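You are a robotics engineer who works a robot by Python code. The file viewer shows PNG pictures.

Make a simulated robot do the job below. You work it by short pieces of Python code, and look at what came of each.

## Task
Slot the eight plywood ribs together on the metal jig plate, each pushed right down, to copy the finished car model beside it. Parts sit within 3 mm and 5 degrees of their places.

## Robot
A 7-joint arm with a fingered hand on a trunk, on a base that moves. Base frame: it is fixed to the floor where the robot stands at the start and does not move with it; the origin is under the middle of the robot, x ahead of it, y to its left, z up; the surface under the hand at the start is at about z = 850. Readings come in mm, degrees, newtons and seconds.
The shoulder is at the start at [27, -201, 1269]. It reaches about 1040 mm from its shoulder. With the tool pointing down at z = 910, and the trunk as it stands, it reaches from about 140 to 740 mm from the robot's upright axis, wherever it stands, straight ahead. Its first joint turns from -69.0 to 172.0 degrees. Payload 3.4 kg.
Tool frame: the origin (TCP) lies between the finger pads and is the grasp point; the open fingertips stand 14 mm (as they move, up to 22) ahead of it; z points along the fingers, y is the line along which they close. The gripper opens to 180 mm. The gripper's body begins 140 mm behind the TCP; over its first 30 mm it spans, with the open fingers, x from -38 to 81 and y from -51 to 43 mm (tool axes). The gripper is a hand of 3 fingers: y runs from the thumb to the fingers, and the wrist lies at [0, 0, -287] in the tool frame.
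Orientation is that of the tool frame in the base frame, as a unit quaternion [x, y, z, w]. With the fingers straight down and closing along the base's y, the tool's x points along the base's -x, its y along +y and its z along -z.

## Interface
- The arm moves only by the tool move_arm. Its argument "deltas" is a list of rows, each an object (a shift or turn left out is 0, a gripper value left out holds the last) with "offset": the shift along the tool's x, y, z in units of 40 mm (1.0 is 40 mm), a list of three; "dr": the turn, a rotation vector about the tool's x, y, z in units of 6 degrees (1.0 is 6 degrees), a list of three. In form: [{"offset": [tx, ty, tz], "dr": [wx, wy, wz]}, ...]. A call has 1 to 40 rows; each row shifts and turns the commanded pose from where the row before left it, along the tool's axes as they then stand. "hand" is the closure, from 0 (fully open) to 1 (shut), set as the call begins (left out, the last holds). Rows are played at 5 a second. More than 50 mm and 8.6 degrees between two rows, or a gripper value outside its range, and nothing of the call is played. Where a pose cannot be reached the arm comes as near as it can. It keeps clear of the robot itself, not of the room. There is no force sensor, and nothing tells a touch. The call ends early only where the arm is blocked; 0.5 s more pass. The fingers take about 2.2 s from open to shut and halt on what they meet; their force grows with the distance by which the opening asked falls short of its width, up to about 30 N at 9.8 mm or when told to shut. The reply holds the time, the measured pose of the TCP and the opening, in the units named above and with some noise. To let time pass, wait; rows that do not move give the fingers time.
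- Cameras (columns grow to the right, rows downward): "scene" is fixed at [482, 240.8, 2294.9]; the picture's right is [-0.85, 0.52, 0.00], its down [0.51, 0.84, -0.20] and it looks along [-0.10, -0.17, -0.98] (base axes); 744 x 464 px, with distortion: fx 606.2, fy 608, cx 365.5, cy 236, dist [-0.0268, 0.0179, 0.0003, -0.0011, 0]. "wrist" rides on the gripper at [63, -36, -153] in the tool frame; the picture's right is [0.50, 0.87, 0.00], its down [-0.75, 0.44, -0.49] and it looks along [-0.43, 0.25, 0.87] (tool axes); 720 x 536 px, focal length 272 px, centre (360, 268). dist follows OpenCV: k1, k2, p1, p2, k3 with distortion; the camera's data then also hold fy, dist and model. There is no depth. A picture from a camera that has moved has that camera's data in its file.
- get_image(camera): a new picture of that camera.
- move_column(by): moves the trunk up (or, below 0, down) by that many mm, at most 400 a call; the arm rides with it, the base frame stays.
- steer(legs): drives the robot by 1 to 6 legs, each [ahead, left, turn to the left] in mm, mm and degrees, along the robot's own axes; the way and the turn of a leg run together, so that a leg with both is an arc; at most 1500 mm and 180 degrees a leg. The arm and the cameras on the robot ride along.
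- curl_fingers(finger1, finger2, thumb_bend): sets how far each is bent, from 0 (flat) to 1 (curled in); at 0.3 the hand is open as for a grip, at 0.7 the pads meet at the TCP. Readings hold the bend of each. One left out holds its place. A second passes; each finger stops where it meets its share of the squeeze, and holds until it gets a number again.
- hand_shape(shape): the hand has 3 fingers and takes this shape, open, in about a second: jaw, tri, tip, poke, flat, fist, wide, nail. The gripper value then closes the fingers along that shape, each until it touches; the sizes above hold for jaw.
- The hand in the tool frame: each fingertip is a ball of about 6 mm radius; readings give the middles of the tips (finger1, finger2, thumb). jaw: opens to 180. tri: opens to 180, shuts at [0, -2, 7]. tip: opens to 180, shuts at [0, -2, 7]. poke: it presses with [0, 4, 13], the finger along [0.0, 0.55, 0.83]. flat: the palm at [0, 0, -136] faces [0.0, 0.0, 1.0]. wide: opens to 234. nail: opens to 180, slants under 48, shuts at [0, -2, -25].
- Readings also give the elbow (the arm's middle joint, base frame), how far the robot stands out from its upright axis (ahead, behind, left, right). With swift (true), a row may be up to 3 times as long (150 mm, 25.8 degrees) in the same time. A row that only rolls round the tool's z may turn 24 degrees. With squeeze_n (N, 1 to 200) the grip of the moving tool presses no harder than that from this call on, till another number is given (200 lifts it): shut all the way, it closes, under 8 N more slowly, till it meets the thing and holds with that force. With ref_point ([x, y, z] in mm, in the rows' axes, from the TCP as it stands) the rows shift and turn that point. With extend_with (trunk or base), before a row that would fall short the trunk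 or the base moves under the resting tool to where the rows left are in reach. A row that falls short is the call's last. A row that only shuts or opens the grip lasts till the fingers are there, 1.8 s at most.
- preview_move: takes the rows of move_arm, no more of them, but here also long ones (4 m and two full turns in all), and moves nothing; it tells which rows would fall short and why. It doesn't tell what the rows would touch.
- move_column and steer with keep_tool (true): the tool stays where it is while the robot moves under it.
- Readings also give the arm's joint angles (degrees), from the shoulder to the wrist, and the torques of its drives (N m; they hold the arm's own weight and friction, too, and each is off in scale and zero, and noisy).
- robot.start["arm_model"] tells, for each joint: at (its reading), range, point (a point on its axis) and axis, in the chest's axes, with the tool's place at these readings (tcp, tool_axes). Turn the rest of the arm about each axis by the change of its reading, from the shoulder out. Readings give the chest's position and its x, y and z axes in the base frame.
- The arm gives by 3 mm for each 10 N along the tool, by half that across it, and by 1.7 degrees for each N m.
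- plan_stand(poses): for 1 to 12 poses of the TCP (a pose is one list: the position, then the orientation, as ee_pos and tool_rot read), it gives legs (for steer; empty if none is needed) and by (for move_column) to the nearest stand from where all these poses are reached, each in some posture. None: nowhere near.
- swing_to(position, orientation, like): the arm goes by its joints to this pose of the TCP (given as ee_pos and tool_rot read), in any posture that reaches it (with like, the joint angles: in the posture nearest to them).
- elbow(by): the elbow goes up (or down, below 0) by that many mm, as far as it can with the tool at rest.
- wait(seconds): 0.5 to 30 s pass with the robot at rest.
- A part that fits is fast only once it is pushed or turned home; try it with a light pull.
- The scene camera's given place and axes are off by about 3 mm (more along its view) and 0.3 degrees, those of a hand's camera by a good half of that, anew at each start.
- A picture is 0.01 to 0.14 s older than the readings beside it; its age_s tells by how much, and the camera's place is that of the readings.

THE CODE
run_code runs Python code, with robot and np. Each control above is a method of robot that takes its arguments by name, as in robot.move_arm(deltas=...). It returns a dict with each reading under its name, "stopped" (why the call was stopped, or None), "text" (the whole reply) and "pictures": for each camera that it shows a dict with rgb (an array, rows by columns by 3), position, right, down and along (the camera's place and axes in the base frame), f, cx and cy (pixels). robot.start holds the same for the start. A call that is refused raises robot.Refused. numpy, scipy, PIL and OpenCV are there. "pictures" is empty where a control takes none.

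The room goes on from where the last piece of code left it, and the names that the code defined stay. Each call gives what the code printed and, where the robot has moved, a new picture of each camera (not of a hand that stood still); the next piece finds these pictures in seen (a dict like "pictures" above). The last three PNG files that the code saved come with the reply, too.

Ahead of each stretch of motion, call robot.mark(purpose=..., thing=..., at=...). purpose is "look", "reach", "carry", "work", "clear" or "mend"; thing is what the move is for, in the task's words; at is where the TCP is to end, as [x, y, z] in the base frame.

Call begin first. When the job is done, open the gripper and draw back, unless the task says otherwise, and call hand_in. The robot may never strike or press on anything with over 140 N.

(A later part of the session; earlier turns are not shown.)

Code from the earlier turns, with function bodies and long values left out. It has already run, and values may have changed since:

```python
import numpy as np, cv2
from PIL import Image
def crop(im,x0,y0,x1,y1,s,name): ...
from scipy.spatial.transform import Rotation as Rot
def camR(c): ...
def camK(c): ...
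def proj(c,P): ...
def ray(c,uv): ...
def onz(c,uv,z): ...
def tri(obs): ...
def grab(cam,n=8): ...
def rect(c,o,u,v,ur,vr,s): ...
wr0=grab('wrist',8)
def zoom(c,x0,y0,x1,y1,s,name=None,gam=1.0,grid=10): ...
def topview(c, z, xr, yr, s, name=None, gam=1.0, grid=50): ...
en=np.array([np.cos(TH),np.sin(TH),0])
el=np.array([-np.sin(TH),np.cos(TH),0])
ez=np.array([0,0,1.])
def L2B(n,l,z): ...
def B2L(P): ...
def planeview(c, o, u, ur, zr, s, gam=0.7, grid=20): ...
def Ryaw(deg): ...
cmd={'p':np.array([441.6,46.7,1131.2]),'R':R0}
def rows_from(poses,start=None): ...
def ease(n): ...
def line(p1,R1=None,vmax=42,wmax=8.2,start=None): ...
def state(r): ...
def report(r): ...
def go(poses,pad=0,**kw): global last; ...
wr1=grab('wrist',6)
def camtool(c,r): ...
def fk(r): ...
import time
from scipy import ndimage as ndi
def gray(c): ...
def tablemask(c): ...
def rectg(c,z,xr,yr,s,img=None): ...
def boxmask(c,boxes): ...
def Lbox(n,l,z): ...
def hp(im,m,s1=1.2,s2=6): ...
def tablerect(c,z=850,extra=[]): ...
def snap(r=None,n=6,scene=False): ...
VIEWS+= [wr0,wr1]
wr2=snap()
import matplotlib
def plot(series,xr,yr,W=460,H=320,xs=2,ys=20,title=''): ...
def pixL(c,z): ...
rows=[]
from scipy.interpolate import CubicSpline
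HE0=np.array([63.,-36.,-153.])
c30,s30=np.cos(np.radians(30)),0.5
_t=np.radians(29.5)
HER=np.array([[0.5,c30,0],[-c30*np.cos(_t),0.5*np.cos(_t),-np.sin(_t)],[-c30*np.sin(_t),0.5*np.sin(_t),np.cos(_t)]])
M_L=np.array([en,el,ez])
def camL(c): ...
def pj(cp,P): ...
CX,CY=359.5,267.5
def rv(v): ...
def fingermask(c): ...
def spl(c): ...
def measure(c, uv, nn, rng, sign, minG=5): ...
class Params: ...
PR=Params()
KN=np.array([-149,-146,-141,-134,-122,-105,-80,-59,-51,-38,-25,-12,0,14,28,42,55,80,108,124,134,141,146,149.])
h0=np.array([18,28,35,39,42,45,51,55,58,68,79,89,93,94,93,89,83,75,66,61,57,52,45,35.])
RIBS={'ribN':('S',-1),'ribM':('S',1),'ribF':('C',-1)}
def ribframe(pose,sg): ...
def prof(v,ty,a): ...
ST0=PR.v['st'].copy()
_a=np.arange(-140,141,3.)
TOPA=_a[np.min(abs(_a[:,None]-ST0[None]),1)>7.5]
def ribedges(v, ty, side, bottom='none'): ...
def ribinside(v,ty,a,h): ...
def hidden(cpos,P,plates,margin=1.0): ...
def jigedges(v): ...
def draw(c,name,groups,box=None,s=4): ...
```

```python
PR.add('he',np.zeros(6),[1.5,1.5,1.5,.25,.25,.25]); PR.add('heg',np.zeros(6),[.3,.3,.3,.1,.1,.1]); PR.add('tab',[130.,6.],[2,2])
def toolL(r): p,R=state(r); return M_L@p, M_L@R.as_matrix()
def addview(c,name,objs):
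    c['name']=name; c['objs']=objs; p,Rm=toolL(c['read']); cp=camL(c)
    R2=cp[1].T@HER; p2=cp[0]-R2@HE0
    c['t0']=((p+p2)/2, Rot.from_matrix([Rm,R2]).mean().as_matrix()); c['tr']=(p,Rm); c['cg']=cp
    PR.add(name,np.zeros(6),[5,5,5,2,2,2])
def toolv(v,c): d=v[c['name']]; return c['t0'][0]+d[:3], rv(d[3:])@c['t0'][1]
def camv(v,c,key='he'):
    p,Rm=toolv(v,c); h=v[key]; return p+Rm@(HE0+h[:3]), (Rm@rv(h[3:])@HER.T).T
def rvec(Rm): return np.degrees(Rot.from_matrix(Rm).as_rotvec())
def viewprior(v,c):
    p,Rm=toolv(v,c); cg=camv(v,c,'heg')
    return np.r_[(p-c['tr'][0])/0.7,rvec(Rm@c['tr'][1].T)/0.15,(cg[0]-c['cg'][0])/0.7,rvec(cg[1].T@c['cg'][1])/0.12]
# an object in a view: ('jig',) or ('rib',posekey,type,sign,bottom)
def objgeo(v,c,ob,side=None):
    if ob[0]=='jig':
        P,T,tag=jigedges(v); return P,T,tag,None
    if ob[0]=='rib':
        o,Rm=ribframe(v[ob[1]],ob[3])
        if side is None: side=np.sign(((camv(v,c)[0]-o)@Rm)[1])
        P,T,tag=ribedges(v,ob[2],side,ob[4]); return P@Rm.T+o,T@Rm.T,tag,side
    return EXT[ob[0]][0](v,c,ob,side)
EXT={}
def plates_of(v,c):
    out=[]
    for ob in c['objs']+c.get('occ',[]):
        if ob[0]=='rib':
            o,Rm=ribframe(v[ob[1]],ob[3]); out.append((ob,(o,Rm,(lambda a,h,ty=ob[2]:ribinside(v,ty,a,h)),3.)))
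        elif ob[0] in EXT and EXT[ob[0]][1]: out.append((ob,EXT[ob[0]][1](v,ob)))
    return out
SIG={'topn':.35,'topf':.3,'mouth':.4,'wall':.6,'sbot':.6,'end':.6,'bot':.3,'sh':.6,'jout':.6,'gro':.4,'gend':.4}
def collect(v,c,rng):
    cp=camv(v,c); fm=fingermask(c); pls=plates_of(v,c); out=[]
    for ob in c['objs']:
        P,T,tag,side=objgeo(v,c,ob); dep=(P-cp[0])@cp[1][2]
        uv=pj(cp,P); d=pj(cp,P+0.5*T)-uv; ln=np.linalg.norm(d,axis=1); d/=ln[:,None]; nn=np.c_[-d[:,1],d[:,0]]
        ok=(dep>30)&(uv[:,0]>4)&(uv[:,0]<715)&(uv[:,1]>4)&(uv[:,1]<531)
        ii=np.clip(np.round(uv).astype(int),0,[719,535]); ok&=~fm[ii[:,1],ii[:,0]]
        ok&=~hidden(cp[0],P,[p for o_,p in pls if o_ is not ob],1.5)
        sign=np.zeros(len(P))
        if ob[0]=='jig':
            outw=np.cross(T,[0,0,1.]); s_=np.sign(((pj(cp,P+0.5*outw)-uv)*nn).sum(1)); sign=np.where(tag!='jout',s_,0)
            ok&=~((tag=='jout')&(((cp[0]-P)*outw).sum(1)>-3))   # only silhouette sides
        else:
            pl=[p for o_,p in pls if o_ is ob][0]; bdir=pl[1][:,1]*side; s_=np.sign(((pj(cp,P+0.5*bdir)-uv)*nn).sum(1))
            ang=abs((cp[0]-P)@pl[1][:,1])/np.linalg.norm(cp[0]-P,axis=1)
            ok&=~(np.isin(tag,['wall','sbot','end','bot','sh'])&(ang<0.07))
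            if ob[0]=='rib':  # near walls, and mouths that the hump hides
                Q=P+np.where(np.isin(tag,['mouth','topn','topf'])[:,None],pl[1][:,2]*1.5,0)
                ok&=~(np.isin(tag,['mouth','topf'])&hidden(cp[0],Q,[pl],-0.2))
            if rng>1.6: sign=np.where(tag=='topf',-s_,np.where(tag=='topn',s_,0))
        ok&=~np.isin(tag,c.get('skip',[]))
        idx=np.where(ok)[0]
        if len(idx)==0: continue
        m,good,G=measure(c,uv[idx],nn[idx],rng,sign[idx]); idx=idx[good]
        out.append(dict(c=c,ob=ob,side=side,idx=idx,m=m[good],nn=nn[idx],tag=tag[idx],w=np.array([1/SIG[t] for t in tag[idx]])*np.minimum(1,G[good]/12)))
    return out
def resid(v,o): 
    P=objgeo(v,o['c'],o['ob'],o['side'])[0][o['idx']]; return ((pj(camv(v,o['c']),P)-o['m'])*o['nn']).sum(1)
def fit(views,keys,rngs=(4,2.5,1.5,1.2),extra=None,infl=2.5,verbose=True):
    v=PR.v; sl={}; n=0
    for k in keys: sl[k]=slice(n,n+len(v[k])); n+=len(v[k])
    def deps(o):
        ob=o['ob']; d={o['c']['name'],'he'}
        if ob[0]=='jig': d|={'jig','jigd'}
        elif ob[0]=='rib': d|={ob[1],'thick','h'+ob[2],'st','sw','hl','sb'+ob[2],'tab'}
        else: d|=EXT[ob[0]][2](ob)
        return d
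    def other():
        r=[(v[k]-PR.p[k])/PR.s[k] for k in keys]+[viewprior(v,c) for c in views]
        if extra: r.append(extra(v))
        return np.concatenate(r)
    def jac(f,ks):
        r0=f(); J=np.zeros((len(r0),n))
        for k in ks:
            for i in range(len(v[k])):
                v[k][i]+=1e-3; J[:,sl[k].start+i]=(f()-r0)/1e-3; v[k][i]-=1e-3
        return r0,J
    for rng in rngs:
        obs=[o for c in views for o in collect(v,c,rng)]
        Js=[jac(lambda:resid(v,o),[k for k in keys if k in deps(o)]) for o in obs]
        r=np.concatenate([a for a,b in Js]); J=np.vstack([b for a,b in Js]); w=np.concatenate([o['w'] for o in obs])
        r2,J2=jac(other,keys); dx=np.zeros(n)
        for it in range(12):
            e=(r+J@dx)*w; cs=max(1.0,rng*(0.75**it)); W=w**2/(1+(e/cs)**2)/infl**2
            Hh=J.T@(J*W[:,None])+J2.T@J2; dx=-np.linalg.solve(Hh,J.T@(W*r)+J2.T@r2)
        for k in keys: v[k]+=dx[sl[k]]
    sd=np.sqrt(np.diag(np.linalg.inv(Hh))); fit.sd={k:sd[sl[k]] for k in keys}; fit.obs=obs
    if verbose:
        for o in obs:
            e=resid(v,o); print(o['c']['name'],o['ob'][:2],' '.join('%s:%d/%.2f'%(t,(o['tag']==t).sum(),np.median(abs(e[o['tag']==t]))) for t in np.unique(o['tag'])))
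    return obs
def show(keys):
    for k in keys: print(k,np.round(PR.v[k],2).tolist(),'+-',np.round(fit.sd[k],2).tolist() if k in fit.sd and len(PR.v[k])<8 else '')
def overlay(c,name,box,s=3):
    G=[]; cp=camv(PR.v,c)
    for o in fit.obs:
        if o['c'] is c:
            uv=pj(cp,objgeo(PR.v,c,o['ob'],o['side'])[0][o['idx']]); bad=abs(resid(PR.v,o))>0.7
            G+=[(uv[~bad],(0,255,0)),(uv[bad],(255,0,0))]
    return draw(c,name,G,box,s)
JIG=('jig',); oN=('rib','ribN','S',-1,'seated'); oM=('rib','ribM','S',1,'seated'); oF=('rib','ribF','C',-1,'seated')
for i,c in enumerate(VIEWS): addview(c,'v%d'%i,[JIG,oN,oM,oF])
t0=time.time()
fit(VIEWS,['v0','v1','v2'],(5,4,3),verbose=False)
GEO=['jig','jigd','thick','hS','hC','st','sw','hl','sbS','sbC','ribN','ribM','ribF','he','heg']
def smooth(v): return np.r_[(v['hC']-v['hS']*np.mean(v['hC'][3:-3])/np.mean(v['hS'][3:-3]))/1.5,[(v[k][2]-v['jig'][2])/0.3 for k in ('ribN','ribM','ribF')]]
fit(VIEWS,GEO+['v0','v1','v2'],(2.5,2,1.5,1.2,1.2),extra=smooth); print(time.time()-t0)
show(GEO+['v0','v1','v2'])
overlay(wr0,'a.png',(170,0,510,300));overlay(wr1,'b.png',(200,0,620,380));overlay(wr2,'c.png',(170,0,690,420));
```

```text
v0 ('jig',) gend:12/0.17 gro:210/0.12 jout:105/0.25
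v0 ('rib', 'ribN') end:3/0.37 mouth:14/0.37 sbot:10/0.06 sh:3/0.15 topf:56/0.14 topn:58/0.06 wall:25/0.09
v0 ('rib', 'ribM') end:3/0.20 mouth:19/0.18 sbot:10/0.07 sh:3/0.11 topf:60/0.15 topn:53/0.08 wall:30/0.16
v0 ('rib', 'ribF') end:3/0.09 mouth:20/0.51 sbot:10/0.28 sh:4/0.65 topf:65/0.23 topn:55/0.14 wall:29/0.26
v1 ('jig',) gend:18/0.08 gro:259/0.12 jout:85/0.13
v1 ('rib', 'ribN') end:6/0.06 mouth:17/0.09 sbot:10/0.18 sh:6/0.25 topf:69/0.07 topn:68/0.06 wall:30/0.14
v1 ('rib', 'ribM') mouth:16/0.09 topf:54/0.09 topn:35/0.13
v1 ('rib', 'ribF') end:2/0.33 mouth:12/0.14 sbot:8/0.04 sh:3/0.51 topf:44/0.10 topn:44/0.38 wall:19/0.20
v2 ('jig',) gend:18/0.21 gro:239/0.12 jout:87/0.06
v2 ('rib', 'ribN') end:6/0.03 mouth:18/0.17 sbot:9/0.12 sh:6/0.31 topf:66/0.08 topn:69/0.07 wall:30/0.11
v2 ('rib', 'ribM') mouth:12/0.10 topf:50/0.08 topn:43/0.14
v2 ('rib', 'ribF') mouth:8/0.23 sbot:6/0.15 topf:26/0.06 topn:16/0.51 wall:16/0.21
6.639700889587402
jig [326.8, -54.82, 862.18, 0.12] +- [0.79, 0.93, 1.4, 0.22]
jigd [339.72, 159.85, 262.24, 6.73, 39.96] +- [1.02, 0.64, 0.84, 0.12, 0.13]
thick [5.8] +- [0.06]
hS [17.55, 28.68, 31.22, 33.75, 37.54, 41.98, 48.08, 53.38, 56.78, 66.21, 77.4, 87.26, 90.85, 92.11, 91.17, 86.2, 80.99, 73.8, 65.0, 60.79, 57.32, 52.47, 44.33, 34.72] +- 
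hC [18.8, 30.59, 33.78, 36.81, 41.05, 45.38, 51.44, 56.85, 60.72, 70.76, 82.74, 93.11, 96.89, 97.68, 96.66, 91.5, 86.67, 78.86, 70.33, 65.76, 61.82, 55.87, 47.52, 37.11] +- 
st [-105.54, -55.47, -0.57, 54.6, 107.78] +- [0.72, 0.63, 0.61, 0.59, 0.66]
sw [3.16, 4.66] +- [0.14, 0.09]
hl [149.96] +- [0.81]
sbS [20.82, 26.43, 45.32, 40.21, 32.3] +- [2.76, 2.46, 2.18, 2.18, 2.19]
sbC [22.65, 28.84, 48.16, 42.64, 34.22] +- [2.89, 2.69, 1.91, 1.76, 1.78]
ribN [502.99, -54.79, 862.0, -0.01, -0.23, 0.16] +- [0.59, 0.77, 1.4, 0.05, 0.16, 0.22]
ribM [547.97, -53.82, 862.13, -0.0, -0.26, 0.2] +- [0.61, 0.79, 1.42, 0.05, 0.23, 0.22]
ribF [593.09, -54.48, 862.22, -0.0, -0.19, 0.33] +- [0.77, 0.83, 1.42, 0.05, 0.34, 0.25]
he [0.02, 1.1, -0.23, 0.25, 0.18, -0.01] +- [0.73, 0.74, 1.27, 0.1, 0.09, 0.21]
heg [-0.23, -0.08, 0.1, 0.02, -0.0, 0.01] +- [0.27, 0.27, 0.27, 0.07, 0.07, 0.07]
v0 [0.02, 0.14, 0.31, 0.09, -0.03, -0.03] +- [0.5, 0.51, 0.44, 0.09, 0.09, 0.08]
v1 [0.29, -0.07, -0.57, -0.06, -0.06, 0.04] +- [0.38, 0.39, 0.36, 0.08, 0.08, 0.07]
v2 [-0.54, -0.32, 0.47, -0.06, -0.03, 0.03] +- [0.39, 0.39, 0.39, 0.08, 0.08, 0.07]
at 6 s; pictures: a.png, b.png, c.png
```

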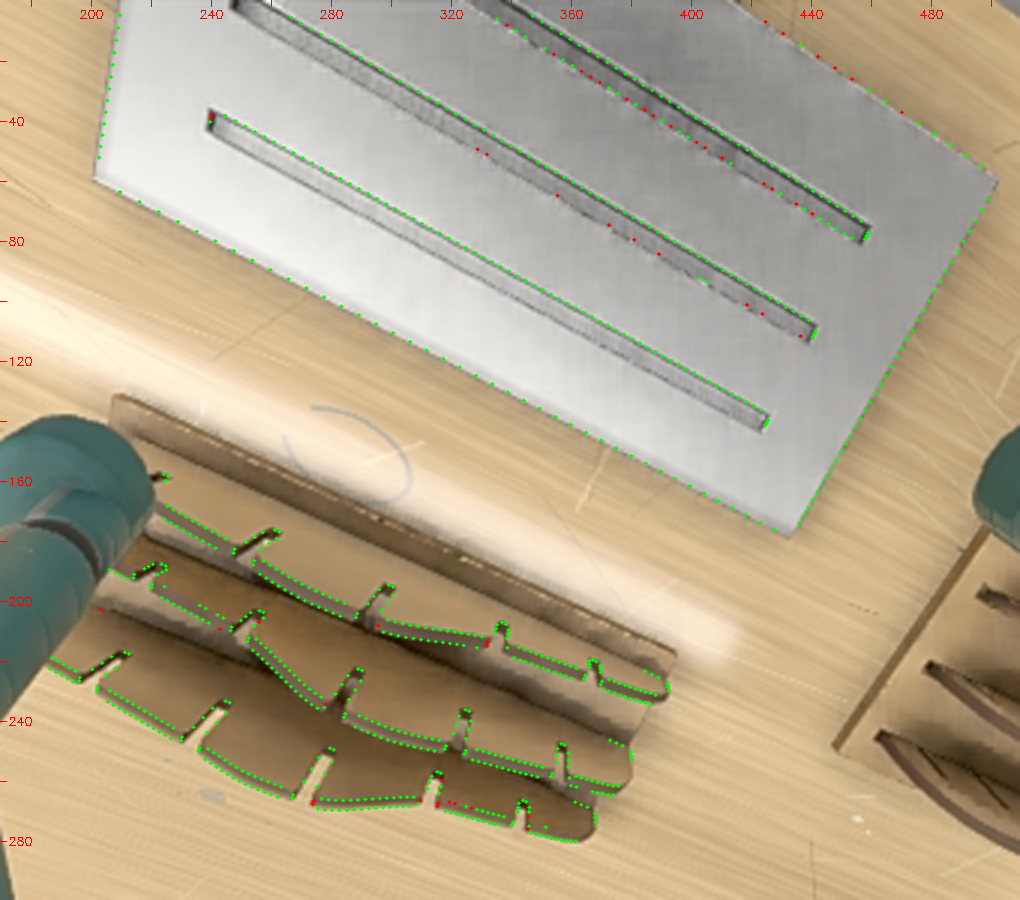

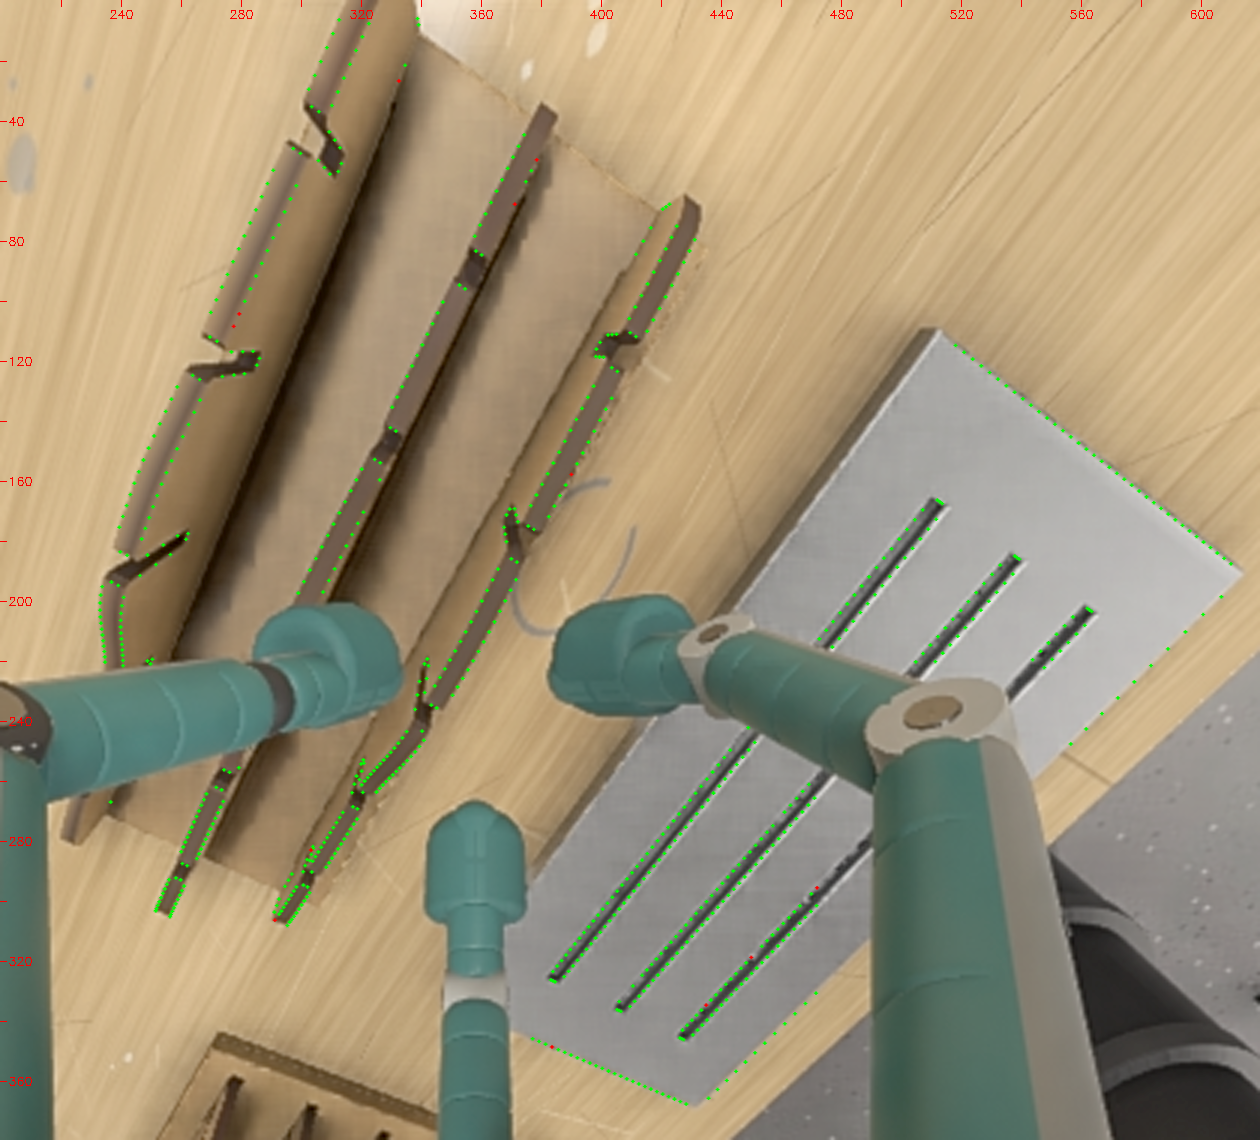

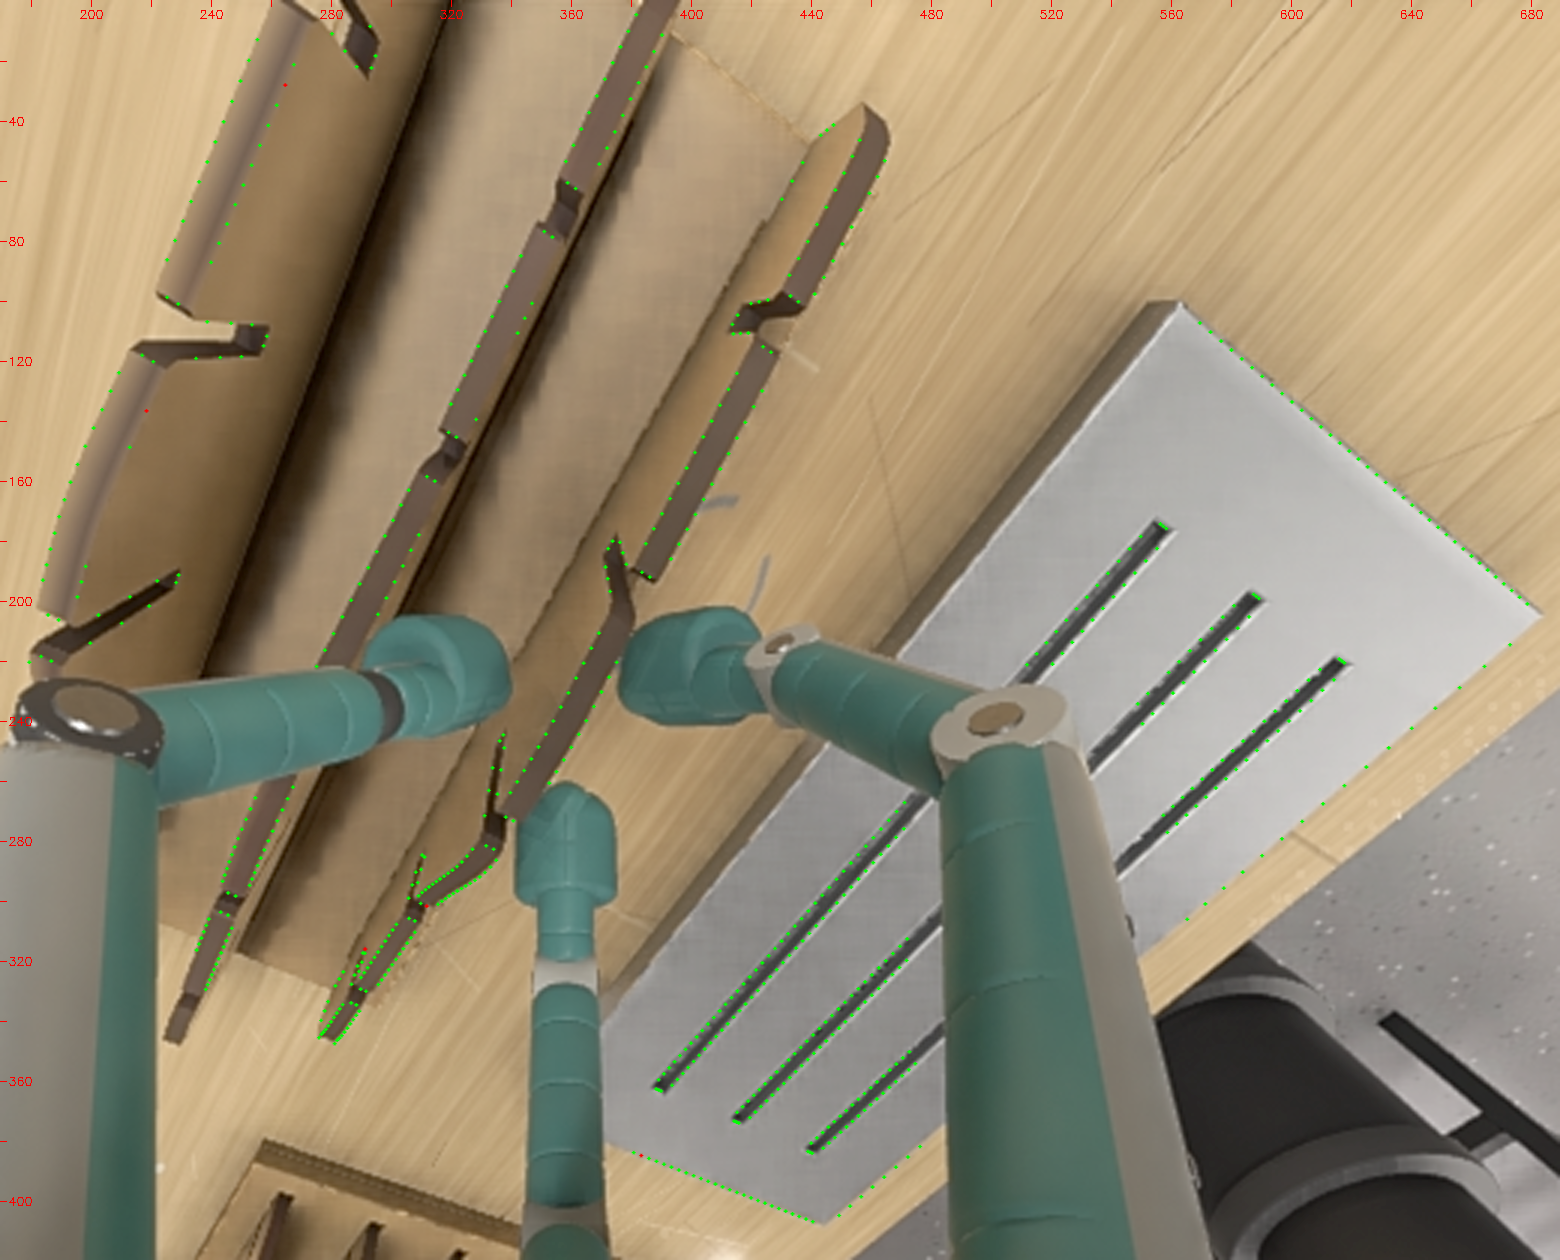

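```python
PR.p['jigd'][:]=[340,160,262,6.8,40]; PR.s['jigd'][:]=[.3,.3,.5,.3,.05]; PR.p['hl'][:]=150; PR.s['hl'][:]=.3
fit(VIEWS,GEO+['v0','v1','v2'],(1.5,1.2),extra=smooth,verbose=False)
def ribintool(c,key,sg):
    p,Rm=toolv(PR.v,c); o,Q=ribframe(PR.v[key],sg); return Rm.T@(o-p),Rm.T@Q
p,Rm=toolv(PR.v,wr2); print(p.round(2),rvec(Rm@(M_L@cmd['R'].as_matrix()).T).round(2))
o,Q=ribintool(wr2,'ribN',-1); print('rib point at grip in tool',(o+Q@[23,0,78]).round(2))
robot.mark(purpose='reach',thing='near long plywood rib',at=[float(v) for v in cmd['p']])
r=go([],pad=3,hand=1.0)
wr3=snap(); addview(wr3,'v3',[JIG,('rib','ribN3','S',-1,'seated'),oM,oF]); PR.add('ribN3',PR.v['ribN'],[3,3,3,2,3,2])
fit([wr3],['v3','ribN3']); show(['ribN','ribN3','v3'])
p,Rm=toolv(PR.v,wr3); print(p.round(2),rvec(Rm@(M_L@cmd['R'].as_matrix()).T).round(2))
overlay(wr3,'a.png',(240,20,500,360),4);
```

```text
[499.39 -76.94 947.81] [-0.08  0.4   0.04]
rib point at grip in tool [ 0.85 -3.38  7.91]
t 7.6 stopped None | L meas [499.3 -77.6 947.4] cmd [500.3 -78.  947. ] | rot err(base) [-0.02  0.49  0.03]
 width 7.1 bend [0.7, 0.71, 0.68] tips [[5.5, 3.8, 5.3], [-1.7, 4.4, 6.3], [0.4, -8.1, 5.2]]
 q [87.8, 29.9, -89.9, 93.7, -93.1, 88.8, 59.2] tau [15.99, 0.25, 12.44, -0.15, 1.03, 0.02, -0.28]
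v3 ('jig',) gend:18/0.14 gro:226/0.14 jout:86/0.09
v3 ('rib', 'ribN3') end:6/0.02 mouth:17/0.15 sbot:8/0.18 sh:6/0.34 topf:56/0.09 topn:64/0.06 wall:27/0.10
v3 ('rib', 'ribM') mouth:12/0.09 topf:41/0.07 topn:45/0.15
v3 ('rib', 'ribF') mouth:8/0.20 sbot:6/0.10 topf:26/0.06 topn:11/0.51 wall:16/0.22
ribN [502.96, -54.81, 861.87, -0.01, -0.23, 0.16] +- 
ribN3 [502.91, -55.7, 862.4, -0.38, -1.02, 0.37] +- [0.22, 0.28, 0.42, 0.23, 0.2, 0.06]
v3 [-0.4, -0.22, -0.06, -0.06, -0.04, 0.02] +- [0.07, 0.11, 0.15, 0.04, 0.04, 0.03]
[499.37 -76.84 946.89] [-0.06  0.38  0.02]
at 8 s; pictures: scene, wrist, a.png
```

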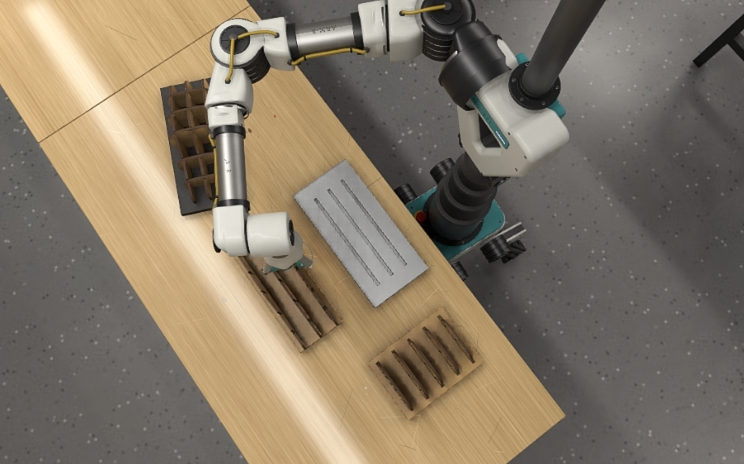

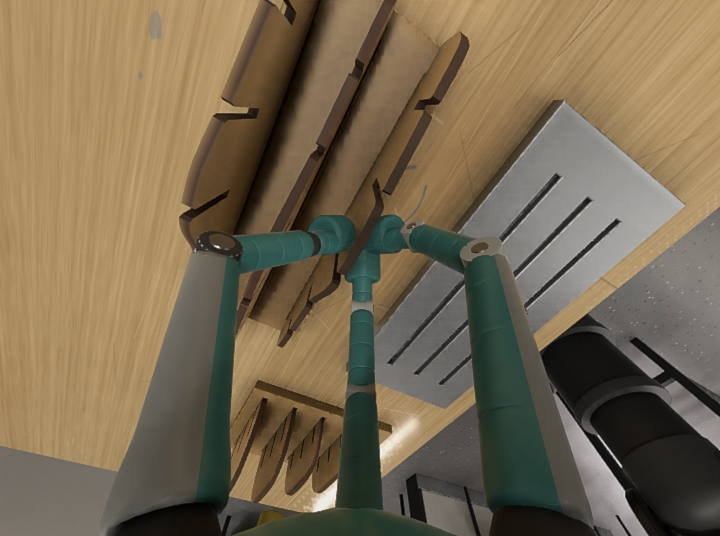

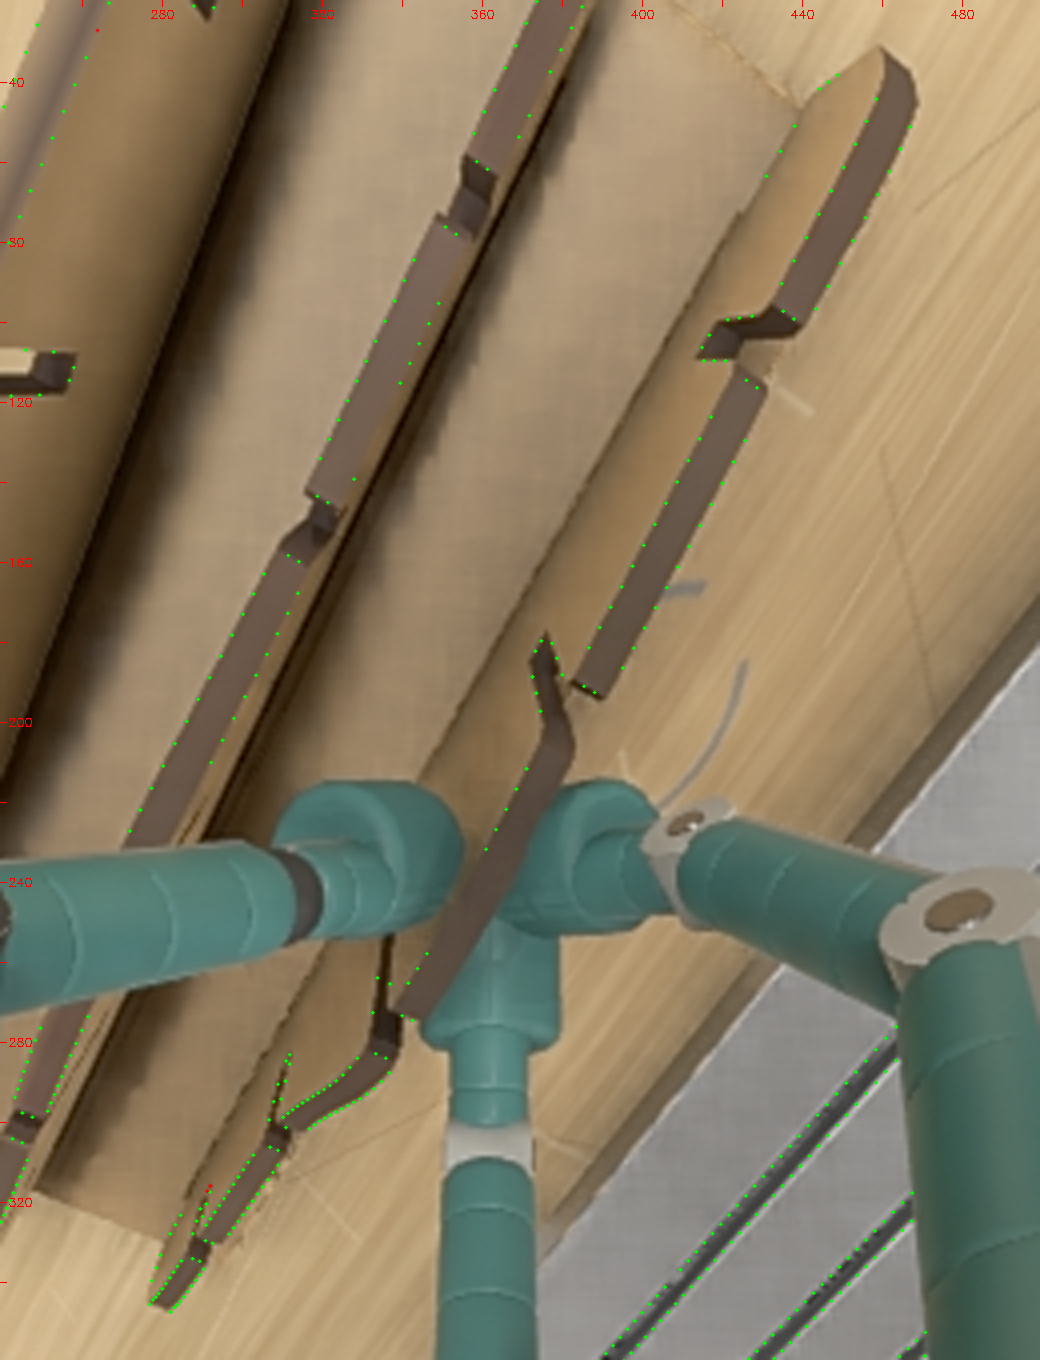

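```python
def path(wps,R1=None,vmax=45,wmax=8.2,v0=10,v1=8,acc=14,rad=30,turn=(0,1)):
    # rounded polyline from the commanded pose; the turn is spread over the stretch 'turn' of the way
    P=[cmd['p']]+[np.asarray(w,float) for w in wps]; pts=[P[0]]
    for i in range(1,len(P)-1):
        a,b,c_=P[i-1],P[i],P[i+1]; r_=rad[i-1] if np.ndim(rad) else rad
        r1=min(r_,np.linalg.norm(b-a)*(0.9 if i==1 else 0.5)); r2=min(r_*2,np.linalg.norm(c_-b)*(0.9 if i==len(P)-2 else 0.5))
        if i==len(P)-2 and i>1: r1=min(r_*2,np.linalg.norm(b-a)*0.5); r2=min(r_,np.linalg.norm(c_-b)*0.9)
        A=b+(a-b)/np.linalg.norm(a-b)*r1; C=b+(c_-b)/np.linalg.norm(c_-b)*r2
        pts+=[(1-t)**2*A+2*t*(1-t)*b+t*t*C for t in np.linspace(0,1,20)]
    pts=np.array(pts+[P[-1]]); s=np.r_[0,np.cumsum(np.linalg.norm(np.diff(pts,axis=0),axis=1))]; D=s[-1]
    Q0=cmd['R']; rvv=np.zeros(3) if R1 is None else (np.radians(R1) if isinstance(R1,np.ndarray) else (R1*Q0.inv()).as_rotvec()); A=np.degrees(np.linalg.norm(rvv))
    ss=np.linspace(0,D,2001); u=np.clip((ss/D-turn[0])/(turn[1]-turn[0]),0,1)
    k=0.12; f=np.where(u<k,u*u/(2*k),np.where(u>1-k,1-k-(1-u)**2/(2*k),u-k/2))/(1-k)
    vl=np.minimum(vmax,wmax/np.maximum(np.gradient(f*A,ss),1e-9)); vl[0]=v0; vl[-1]=v1; ds=ss[1]
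    for i in range(1,len(vl)): vl[i]=min(vl[i],np.sqrt(vl[i-1]**2+2*acc*ds))
    for i in range(len(vl)-2,-1,-1): vl[i]=min(vl[i],np.sqrt(vl[i+1]**2+2*acc*ds))
    tt=np.r_[0,np.cumsum(ds/(0.5*(vl[1:]+vl[:-1])))]; n=int(np.ceil(tt[-1])); sk=np.interp(np.arange(1,n+1)/n*tt[-1],tt,ss)
    return [(np.array([np.interp(x,s,pts[:,j]) for j in range(3)]),Rot.from_rotvec(rvv*np.interp(x,ss,f))*Q0) for x in sk]
def cL(): return B2L(cmd['p'])
tgt=L2B(284.6,-77.,964.)
ps=path([L2B(500.3,-78,977),L2B(300,-77,977),tgt],v0=2,v1=4,acc=7,rad=[18,10],vmax=38)
print(np.round([B2L(p) for p,_ in ps],1)); print(robot.preview_move(deltas=rows_from(ps))['text'])
robot.mark(purpose='carry',thing='near long plywood rib',at=[float(v) for v in tgt])
r=go(ps)
wr4=snap()
zoom(wr4,200,0,560,400,3,'a.png',0.75);
```

```text
[[500.3 -78.  952.4]
 [499.2 -78.  964.7]
 [483.9 -77.9 975.1]
 [457.9 -77.8 977. ]
 [424.8 -77.6 977. ]
 [387.1 -77.4 977. ]
 [352.1 -77.3 977. ]
 [324.  -77.1 977. ]
 [302.8 -77.  975.3]
 [290.3 -77.  968.8]
 [284.6 -77.  964. ]]
every row is in reach
fingertips at the last pose, as now bent (base frame): [[285.0, -58.0, 959.0], [284.0, -51.0, 958.0], [296.0, -52.0, 959.0]]
t 10.3 stopped None | L meas [283.4 -76.7 965.6] cmd [284.6 -77.  964. ] | rot err(base) [0.08 0.08 0.03]
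 width 7.2 bend [0.7, 0.71, 0.68] tips [[5.5, 3.8, 5.3], [-1.2, 4.2, 6.2], [0.4, -8.1, 5.2]]
 q [89.1, 35.4, -90.4, 131.6, -92.6, 90.1, 91.6] tau [11.64, -0.24, 9.26, -0.07, 1.03, 0.0, -0.26]
at 10 s; pictures: scene, wrist, a.png
```

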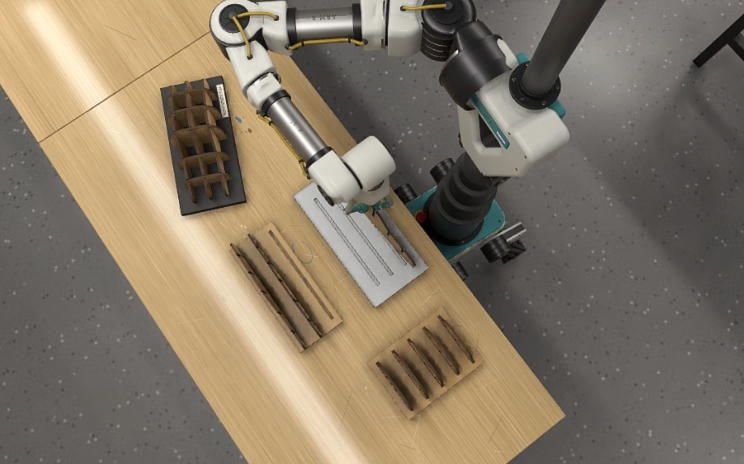

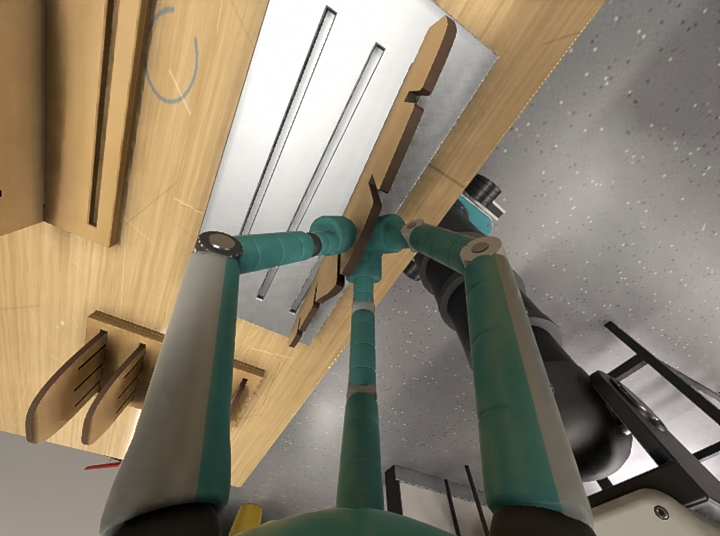

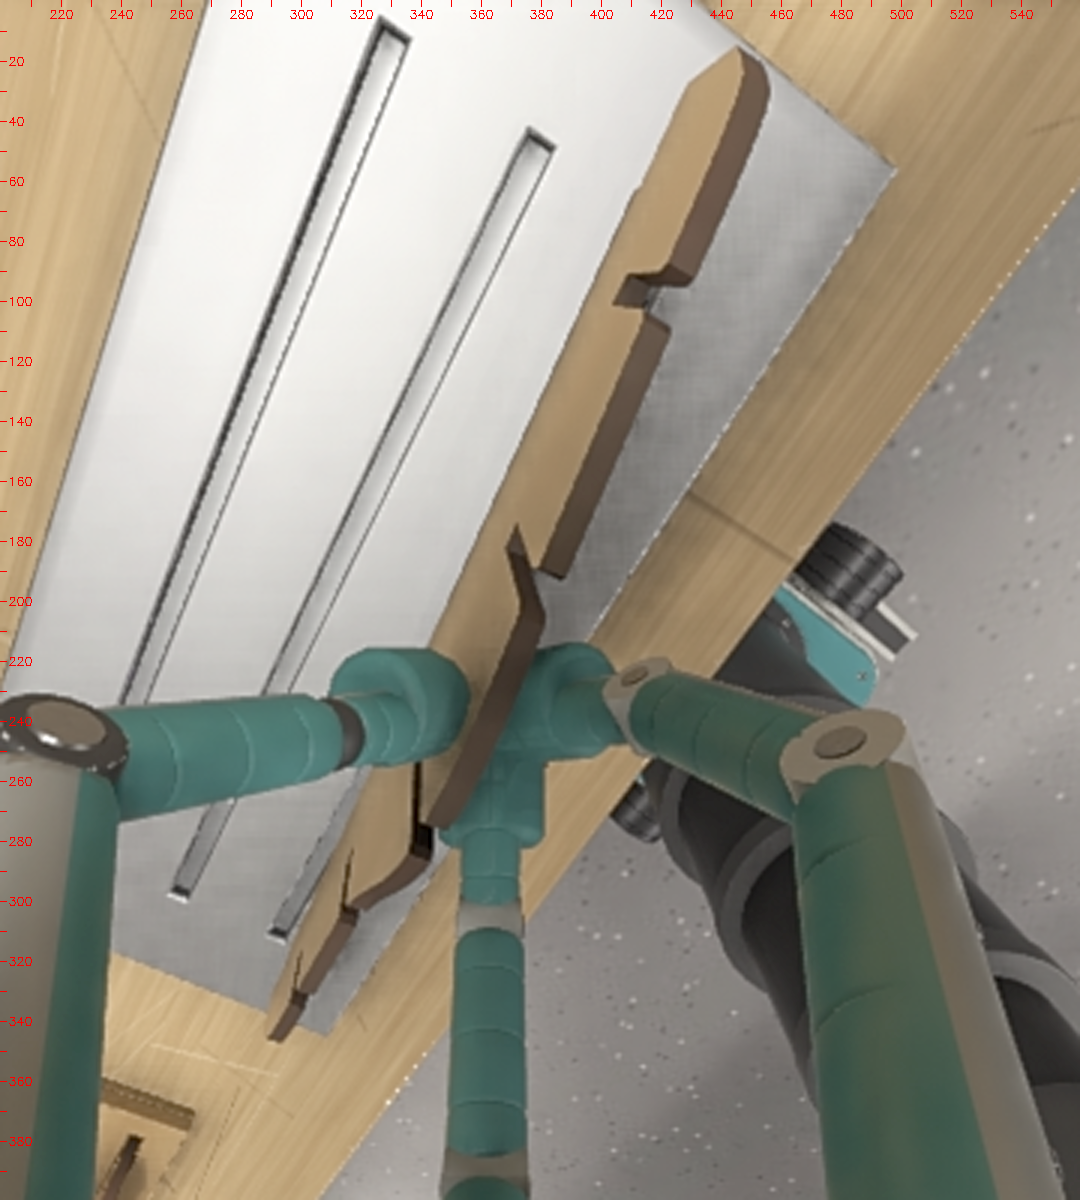

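```python
def carry_guess(key,c_from,c_to):
    p0,R0_=toolv(PR.v,c_from); p1,R1_=toolv(PR.v,c_to); d=PR.v[key]; Q=R1_@R0_.T
    return np.r_[p1+Q@(d[:3]-p0),rvec(Q@rv(d[3:]))]
addview(wr4,'v4',[JIG,('rib','ribN4','S',-1,'free')])
g=carry_guess('ribN3',wr3,wr4)
def pivot(g,pt,drot):
    Q=rv(drot); return np.r_[pt+Q@(g[:3]-pt),rvec(Q@rv(g[3:]))]
g=pivot(g,toolv(PR.v,wr4)[0]+[2,0,-7],[0,0,3.7])
PR.add('ribN4',g,[5,5,5,3,3,3])
fit([wr4],['v4','ribN4'],(6,4,3,2,1.5,1.2)); show(['jig','ribN4','v4'])
p,Rm=toolv(PR.v,wr4); print(p.round(2),rvec(Rm@(M_L@cmd['R'].as_matrix()).T).round(2))
overlay(wr4,'a.png',(200,0,520,360),4)
sc4=grab('scene',8); zoom(sc4,150,65,260,225,7,'b.png',0.7);
```

```text
v4 ('jig',) gend:7/0.50 gro:114/0.29 jout:76/0.36
v4 ('rib', 'ribN4') bot:50/0.09 end:6/0.12 mouth:16/0.12 sbot:8/0.24 sh:6/0.04 topf:57/0.08 topn:67/0.07 wall:28/0.11
jig [326.66, -54.83, 862.05, 0.12] +- 
ribN4 [288.68, -56.99, 880.0, -1.55, -4.11, 4.94] +- [0.14, 0.34, 0.49, 0.25, 0.12, 0.08]
v4 [-0.24, -0.67, -0.77, -0.13, 0.06, -0.01] +- [0.17, 0.26, 0.33, 0.07, 0.08, 0.06]
[283.23 -76.51 964.59] [-0.06  0.14 -0.05]
at 10 s; pictures: a.png, b.png
```

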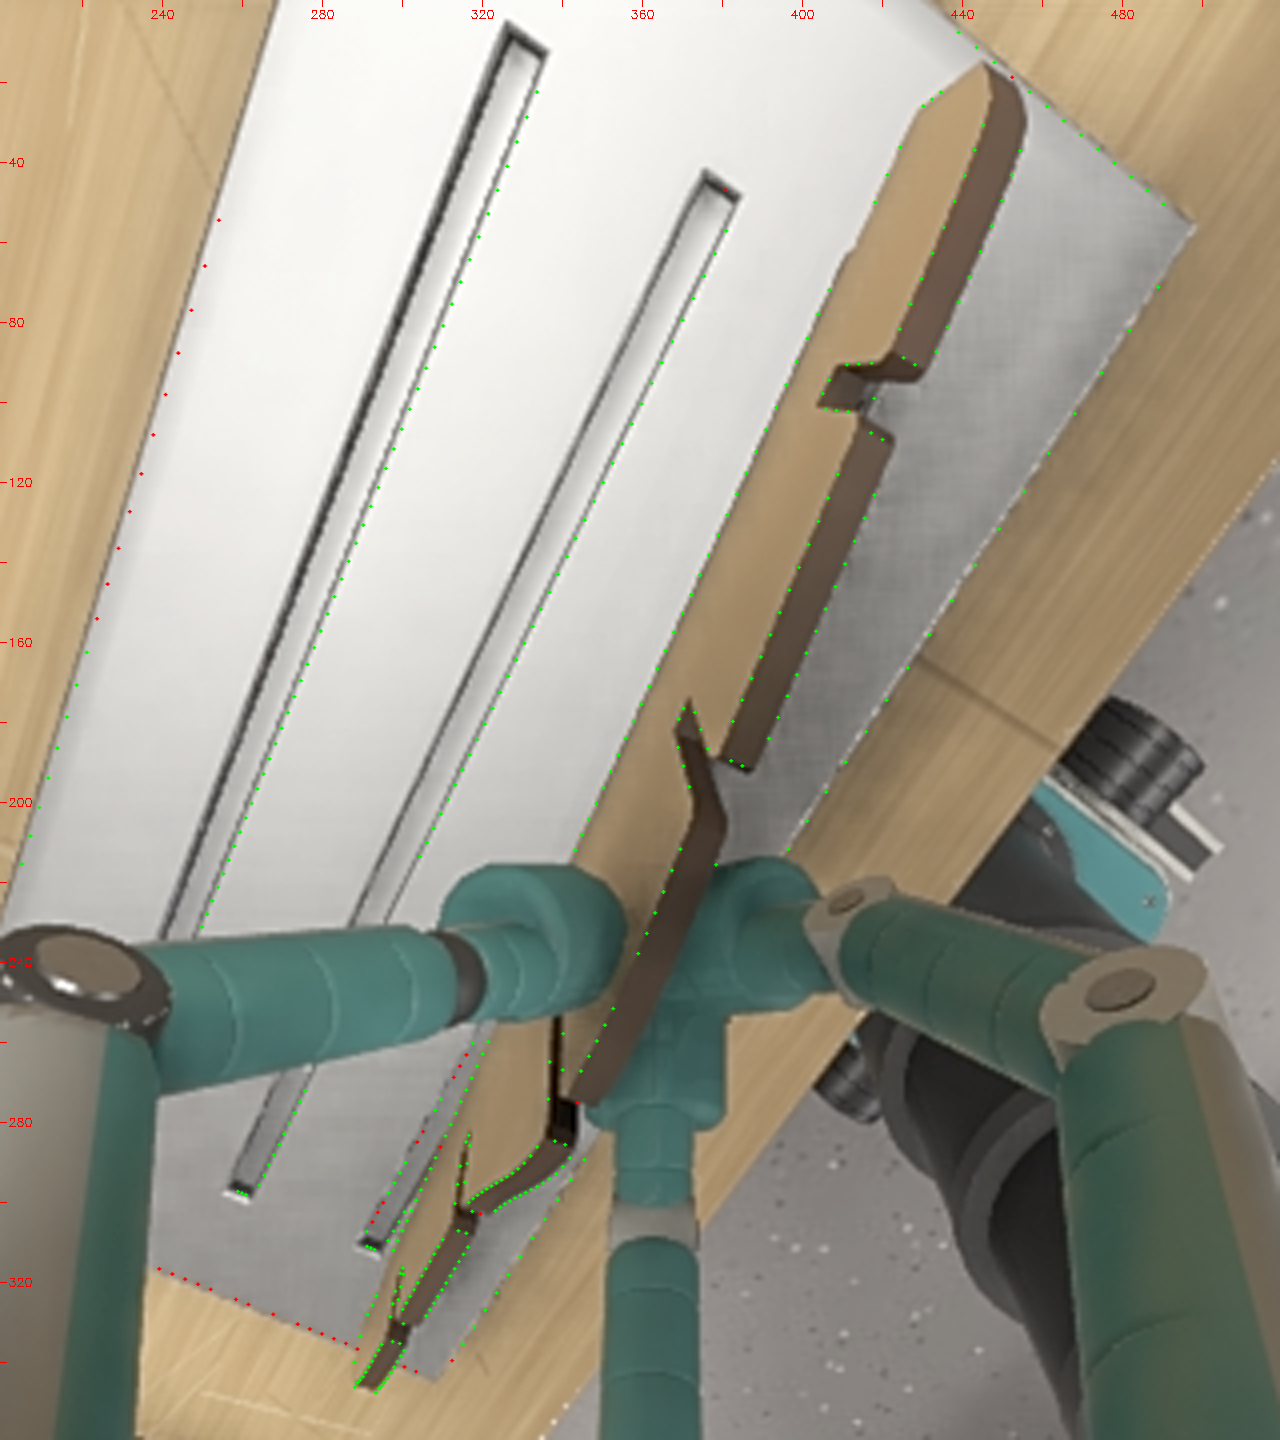

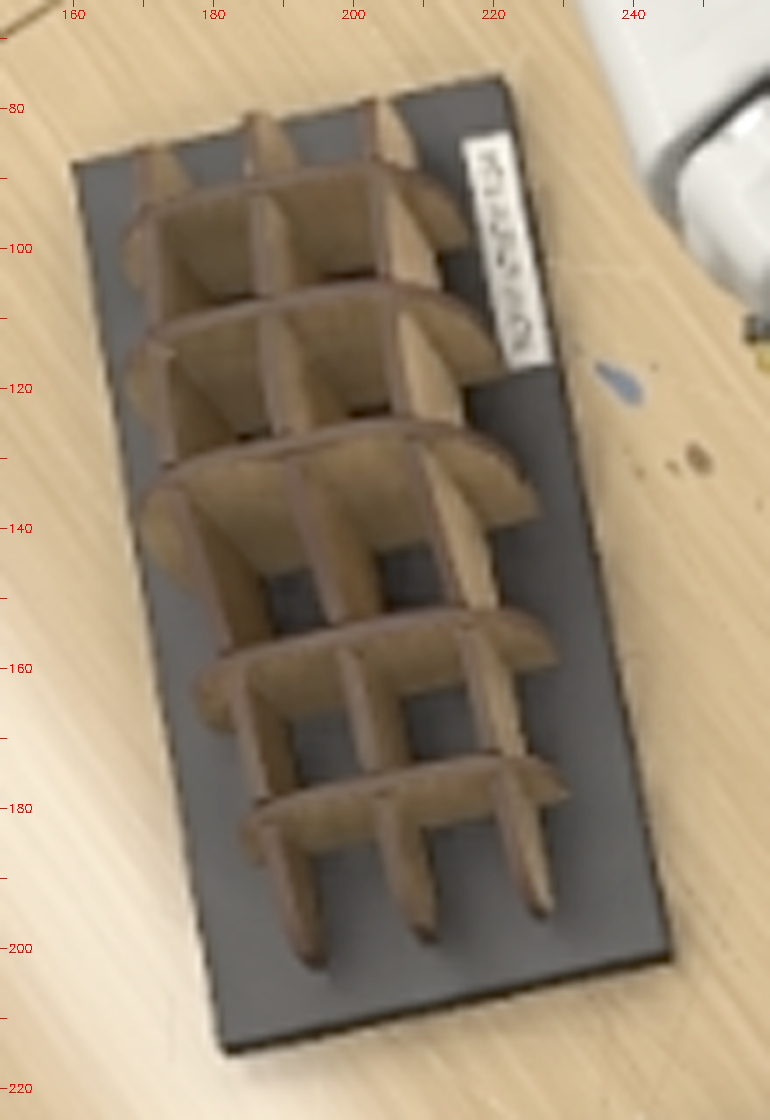

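```python
def pixJ(c,z=None):
    cp=camv(PR.v,c); uv=np.stack(np.meshgrid(np.arange(720),np.arange(536)),-1).reshape(-1,2)
    d=np.c_[(uv-[CX,CY])/271.5,np.ones(len(uv))]@cp[1]; z=PR.v['jig'][2] if z is None else z
    P=cp[0]+d*((z-cp[0][2])/d[:,2])[:,None]
    return ((P-PR.v['jig'][:3])@rv([0,0,PR.v['jig'][3]])).reshape(536,720,3)
PL=pixJ(wr4); g=gray(wr4); fm=fingermask(wr4); row=[];row2=[]
for n0 in (0,40,80,-80):
    ser=[]
    for lr in ((90,125),(-40,0),(-125,-90)):
        m=(abs(PL[...,0]-n0)<9)&(PL[...,1]>lr[0])&(PL[...,1]<lr[1])&~fm; ser.append((PL[...,0][m],g[m]))
    row.append(plot(ser,(n0-9,n0+9),(20,255),W=380,xs=2))
for l0 in (-131,131,-170,170):
    ser=[]
    for n0 in (-40,0,40):
        m=(abs(PL[...,0]-n0)<(2 if abs(l0)<140 else 10))&(abs(PL[...,1]-l0)<9)&~fm; ser.append((PL[...,1][m],g[m]))
    row2.append(plot(ser,(l0-9,l0+9),(20,255),W=380,xs=2))
Image.fromarray(np.vstack([np.hstack(row),np.hstack(row2)])).save('a.png')
print(camv(PR.v,wr4)[0]-PR.v['jig'][:3])
a=zoom(wr4,310,0,395,75,9,None,1.0); b=zoom(wr4,245,275,330,350,9,None,1.0); Image.fromarray(np.hstack([a,b])).save('b.png')
```

```text
[ -8.1992776  -84.58906648 255.80741706]
at 10 s; pictures: a.png, b.png
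```

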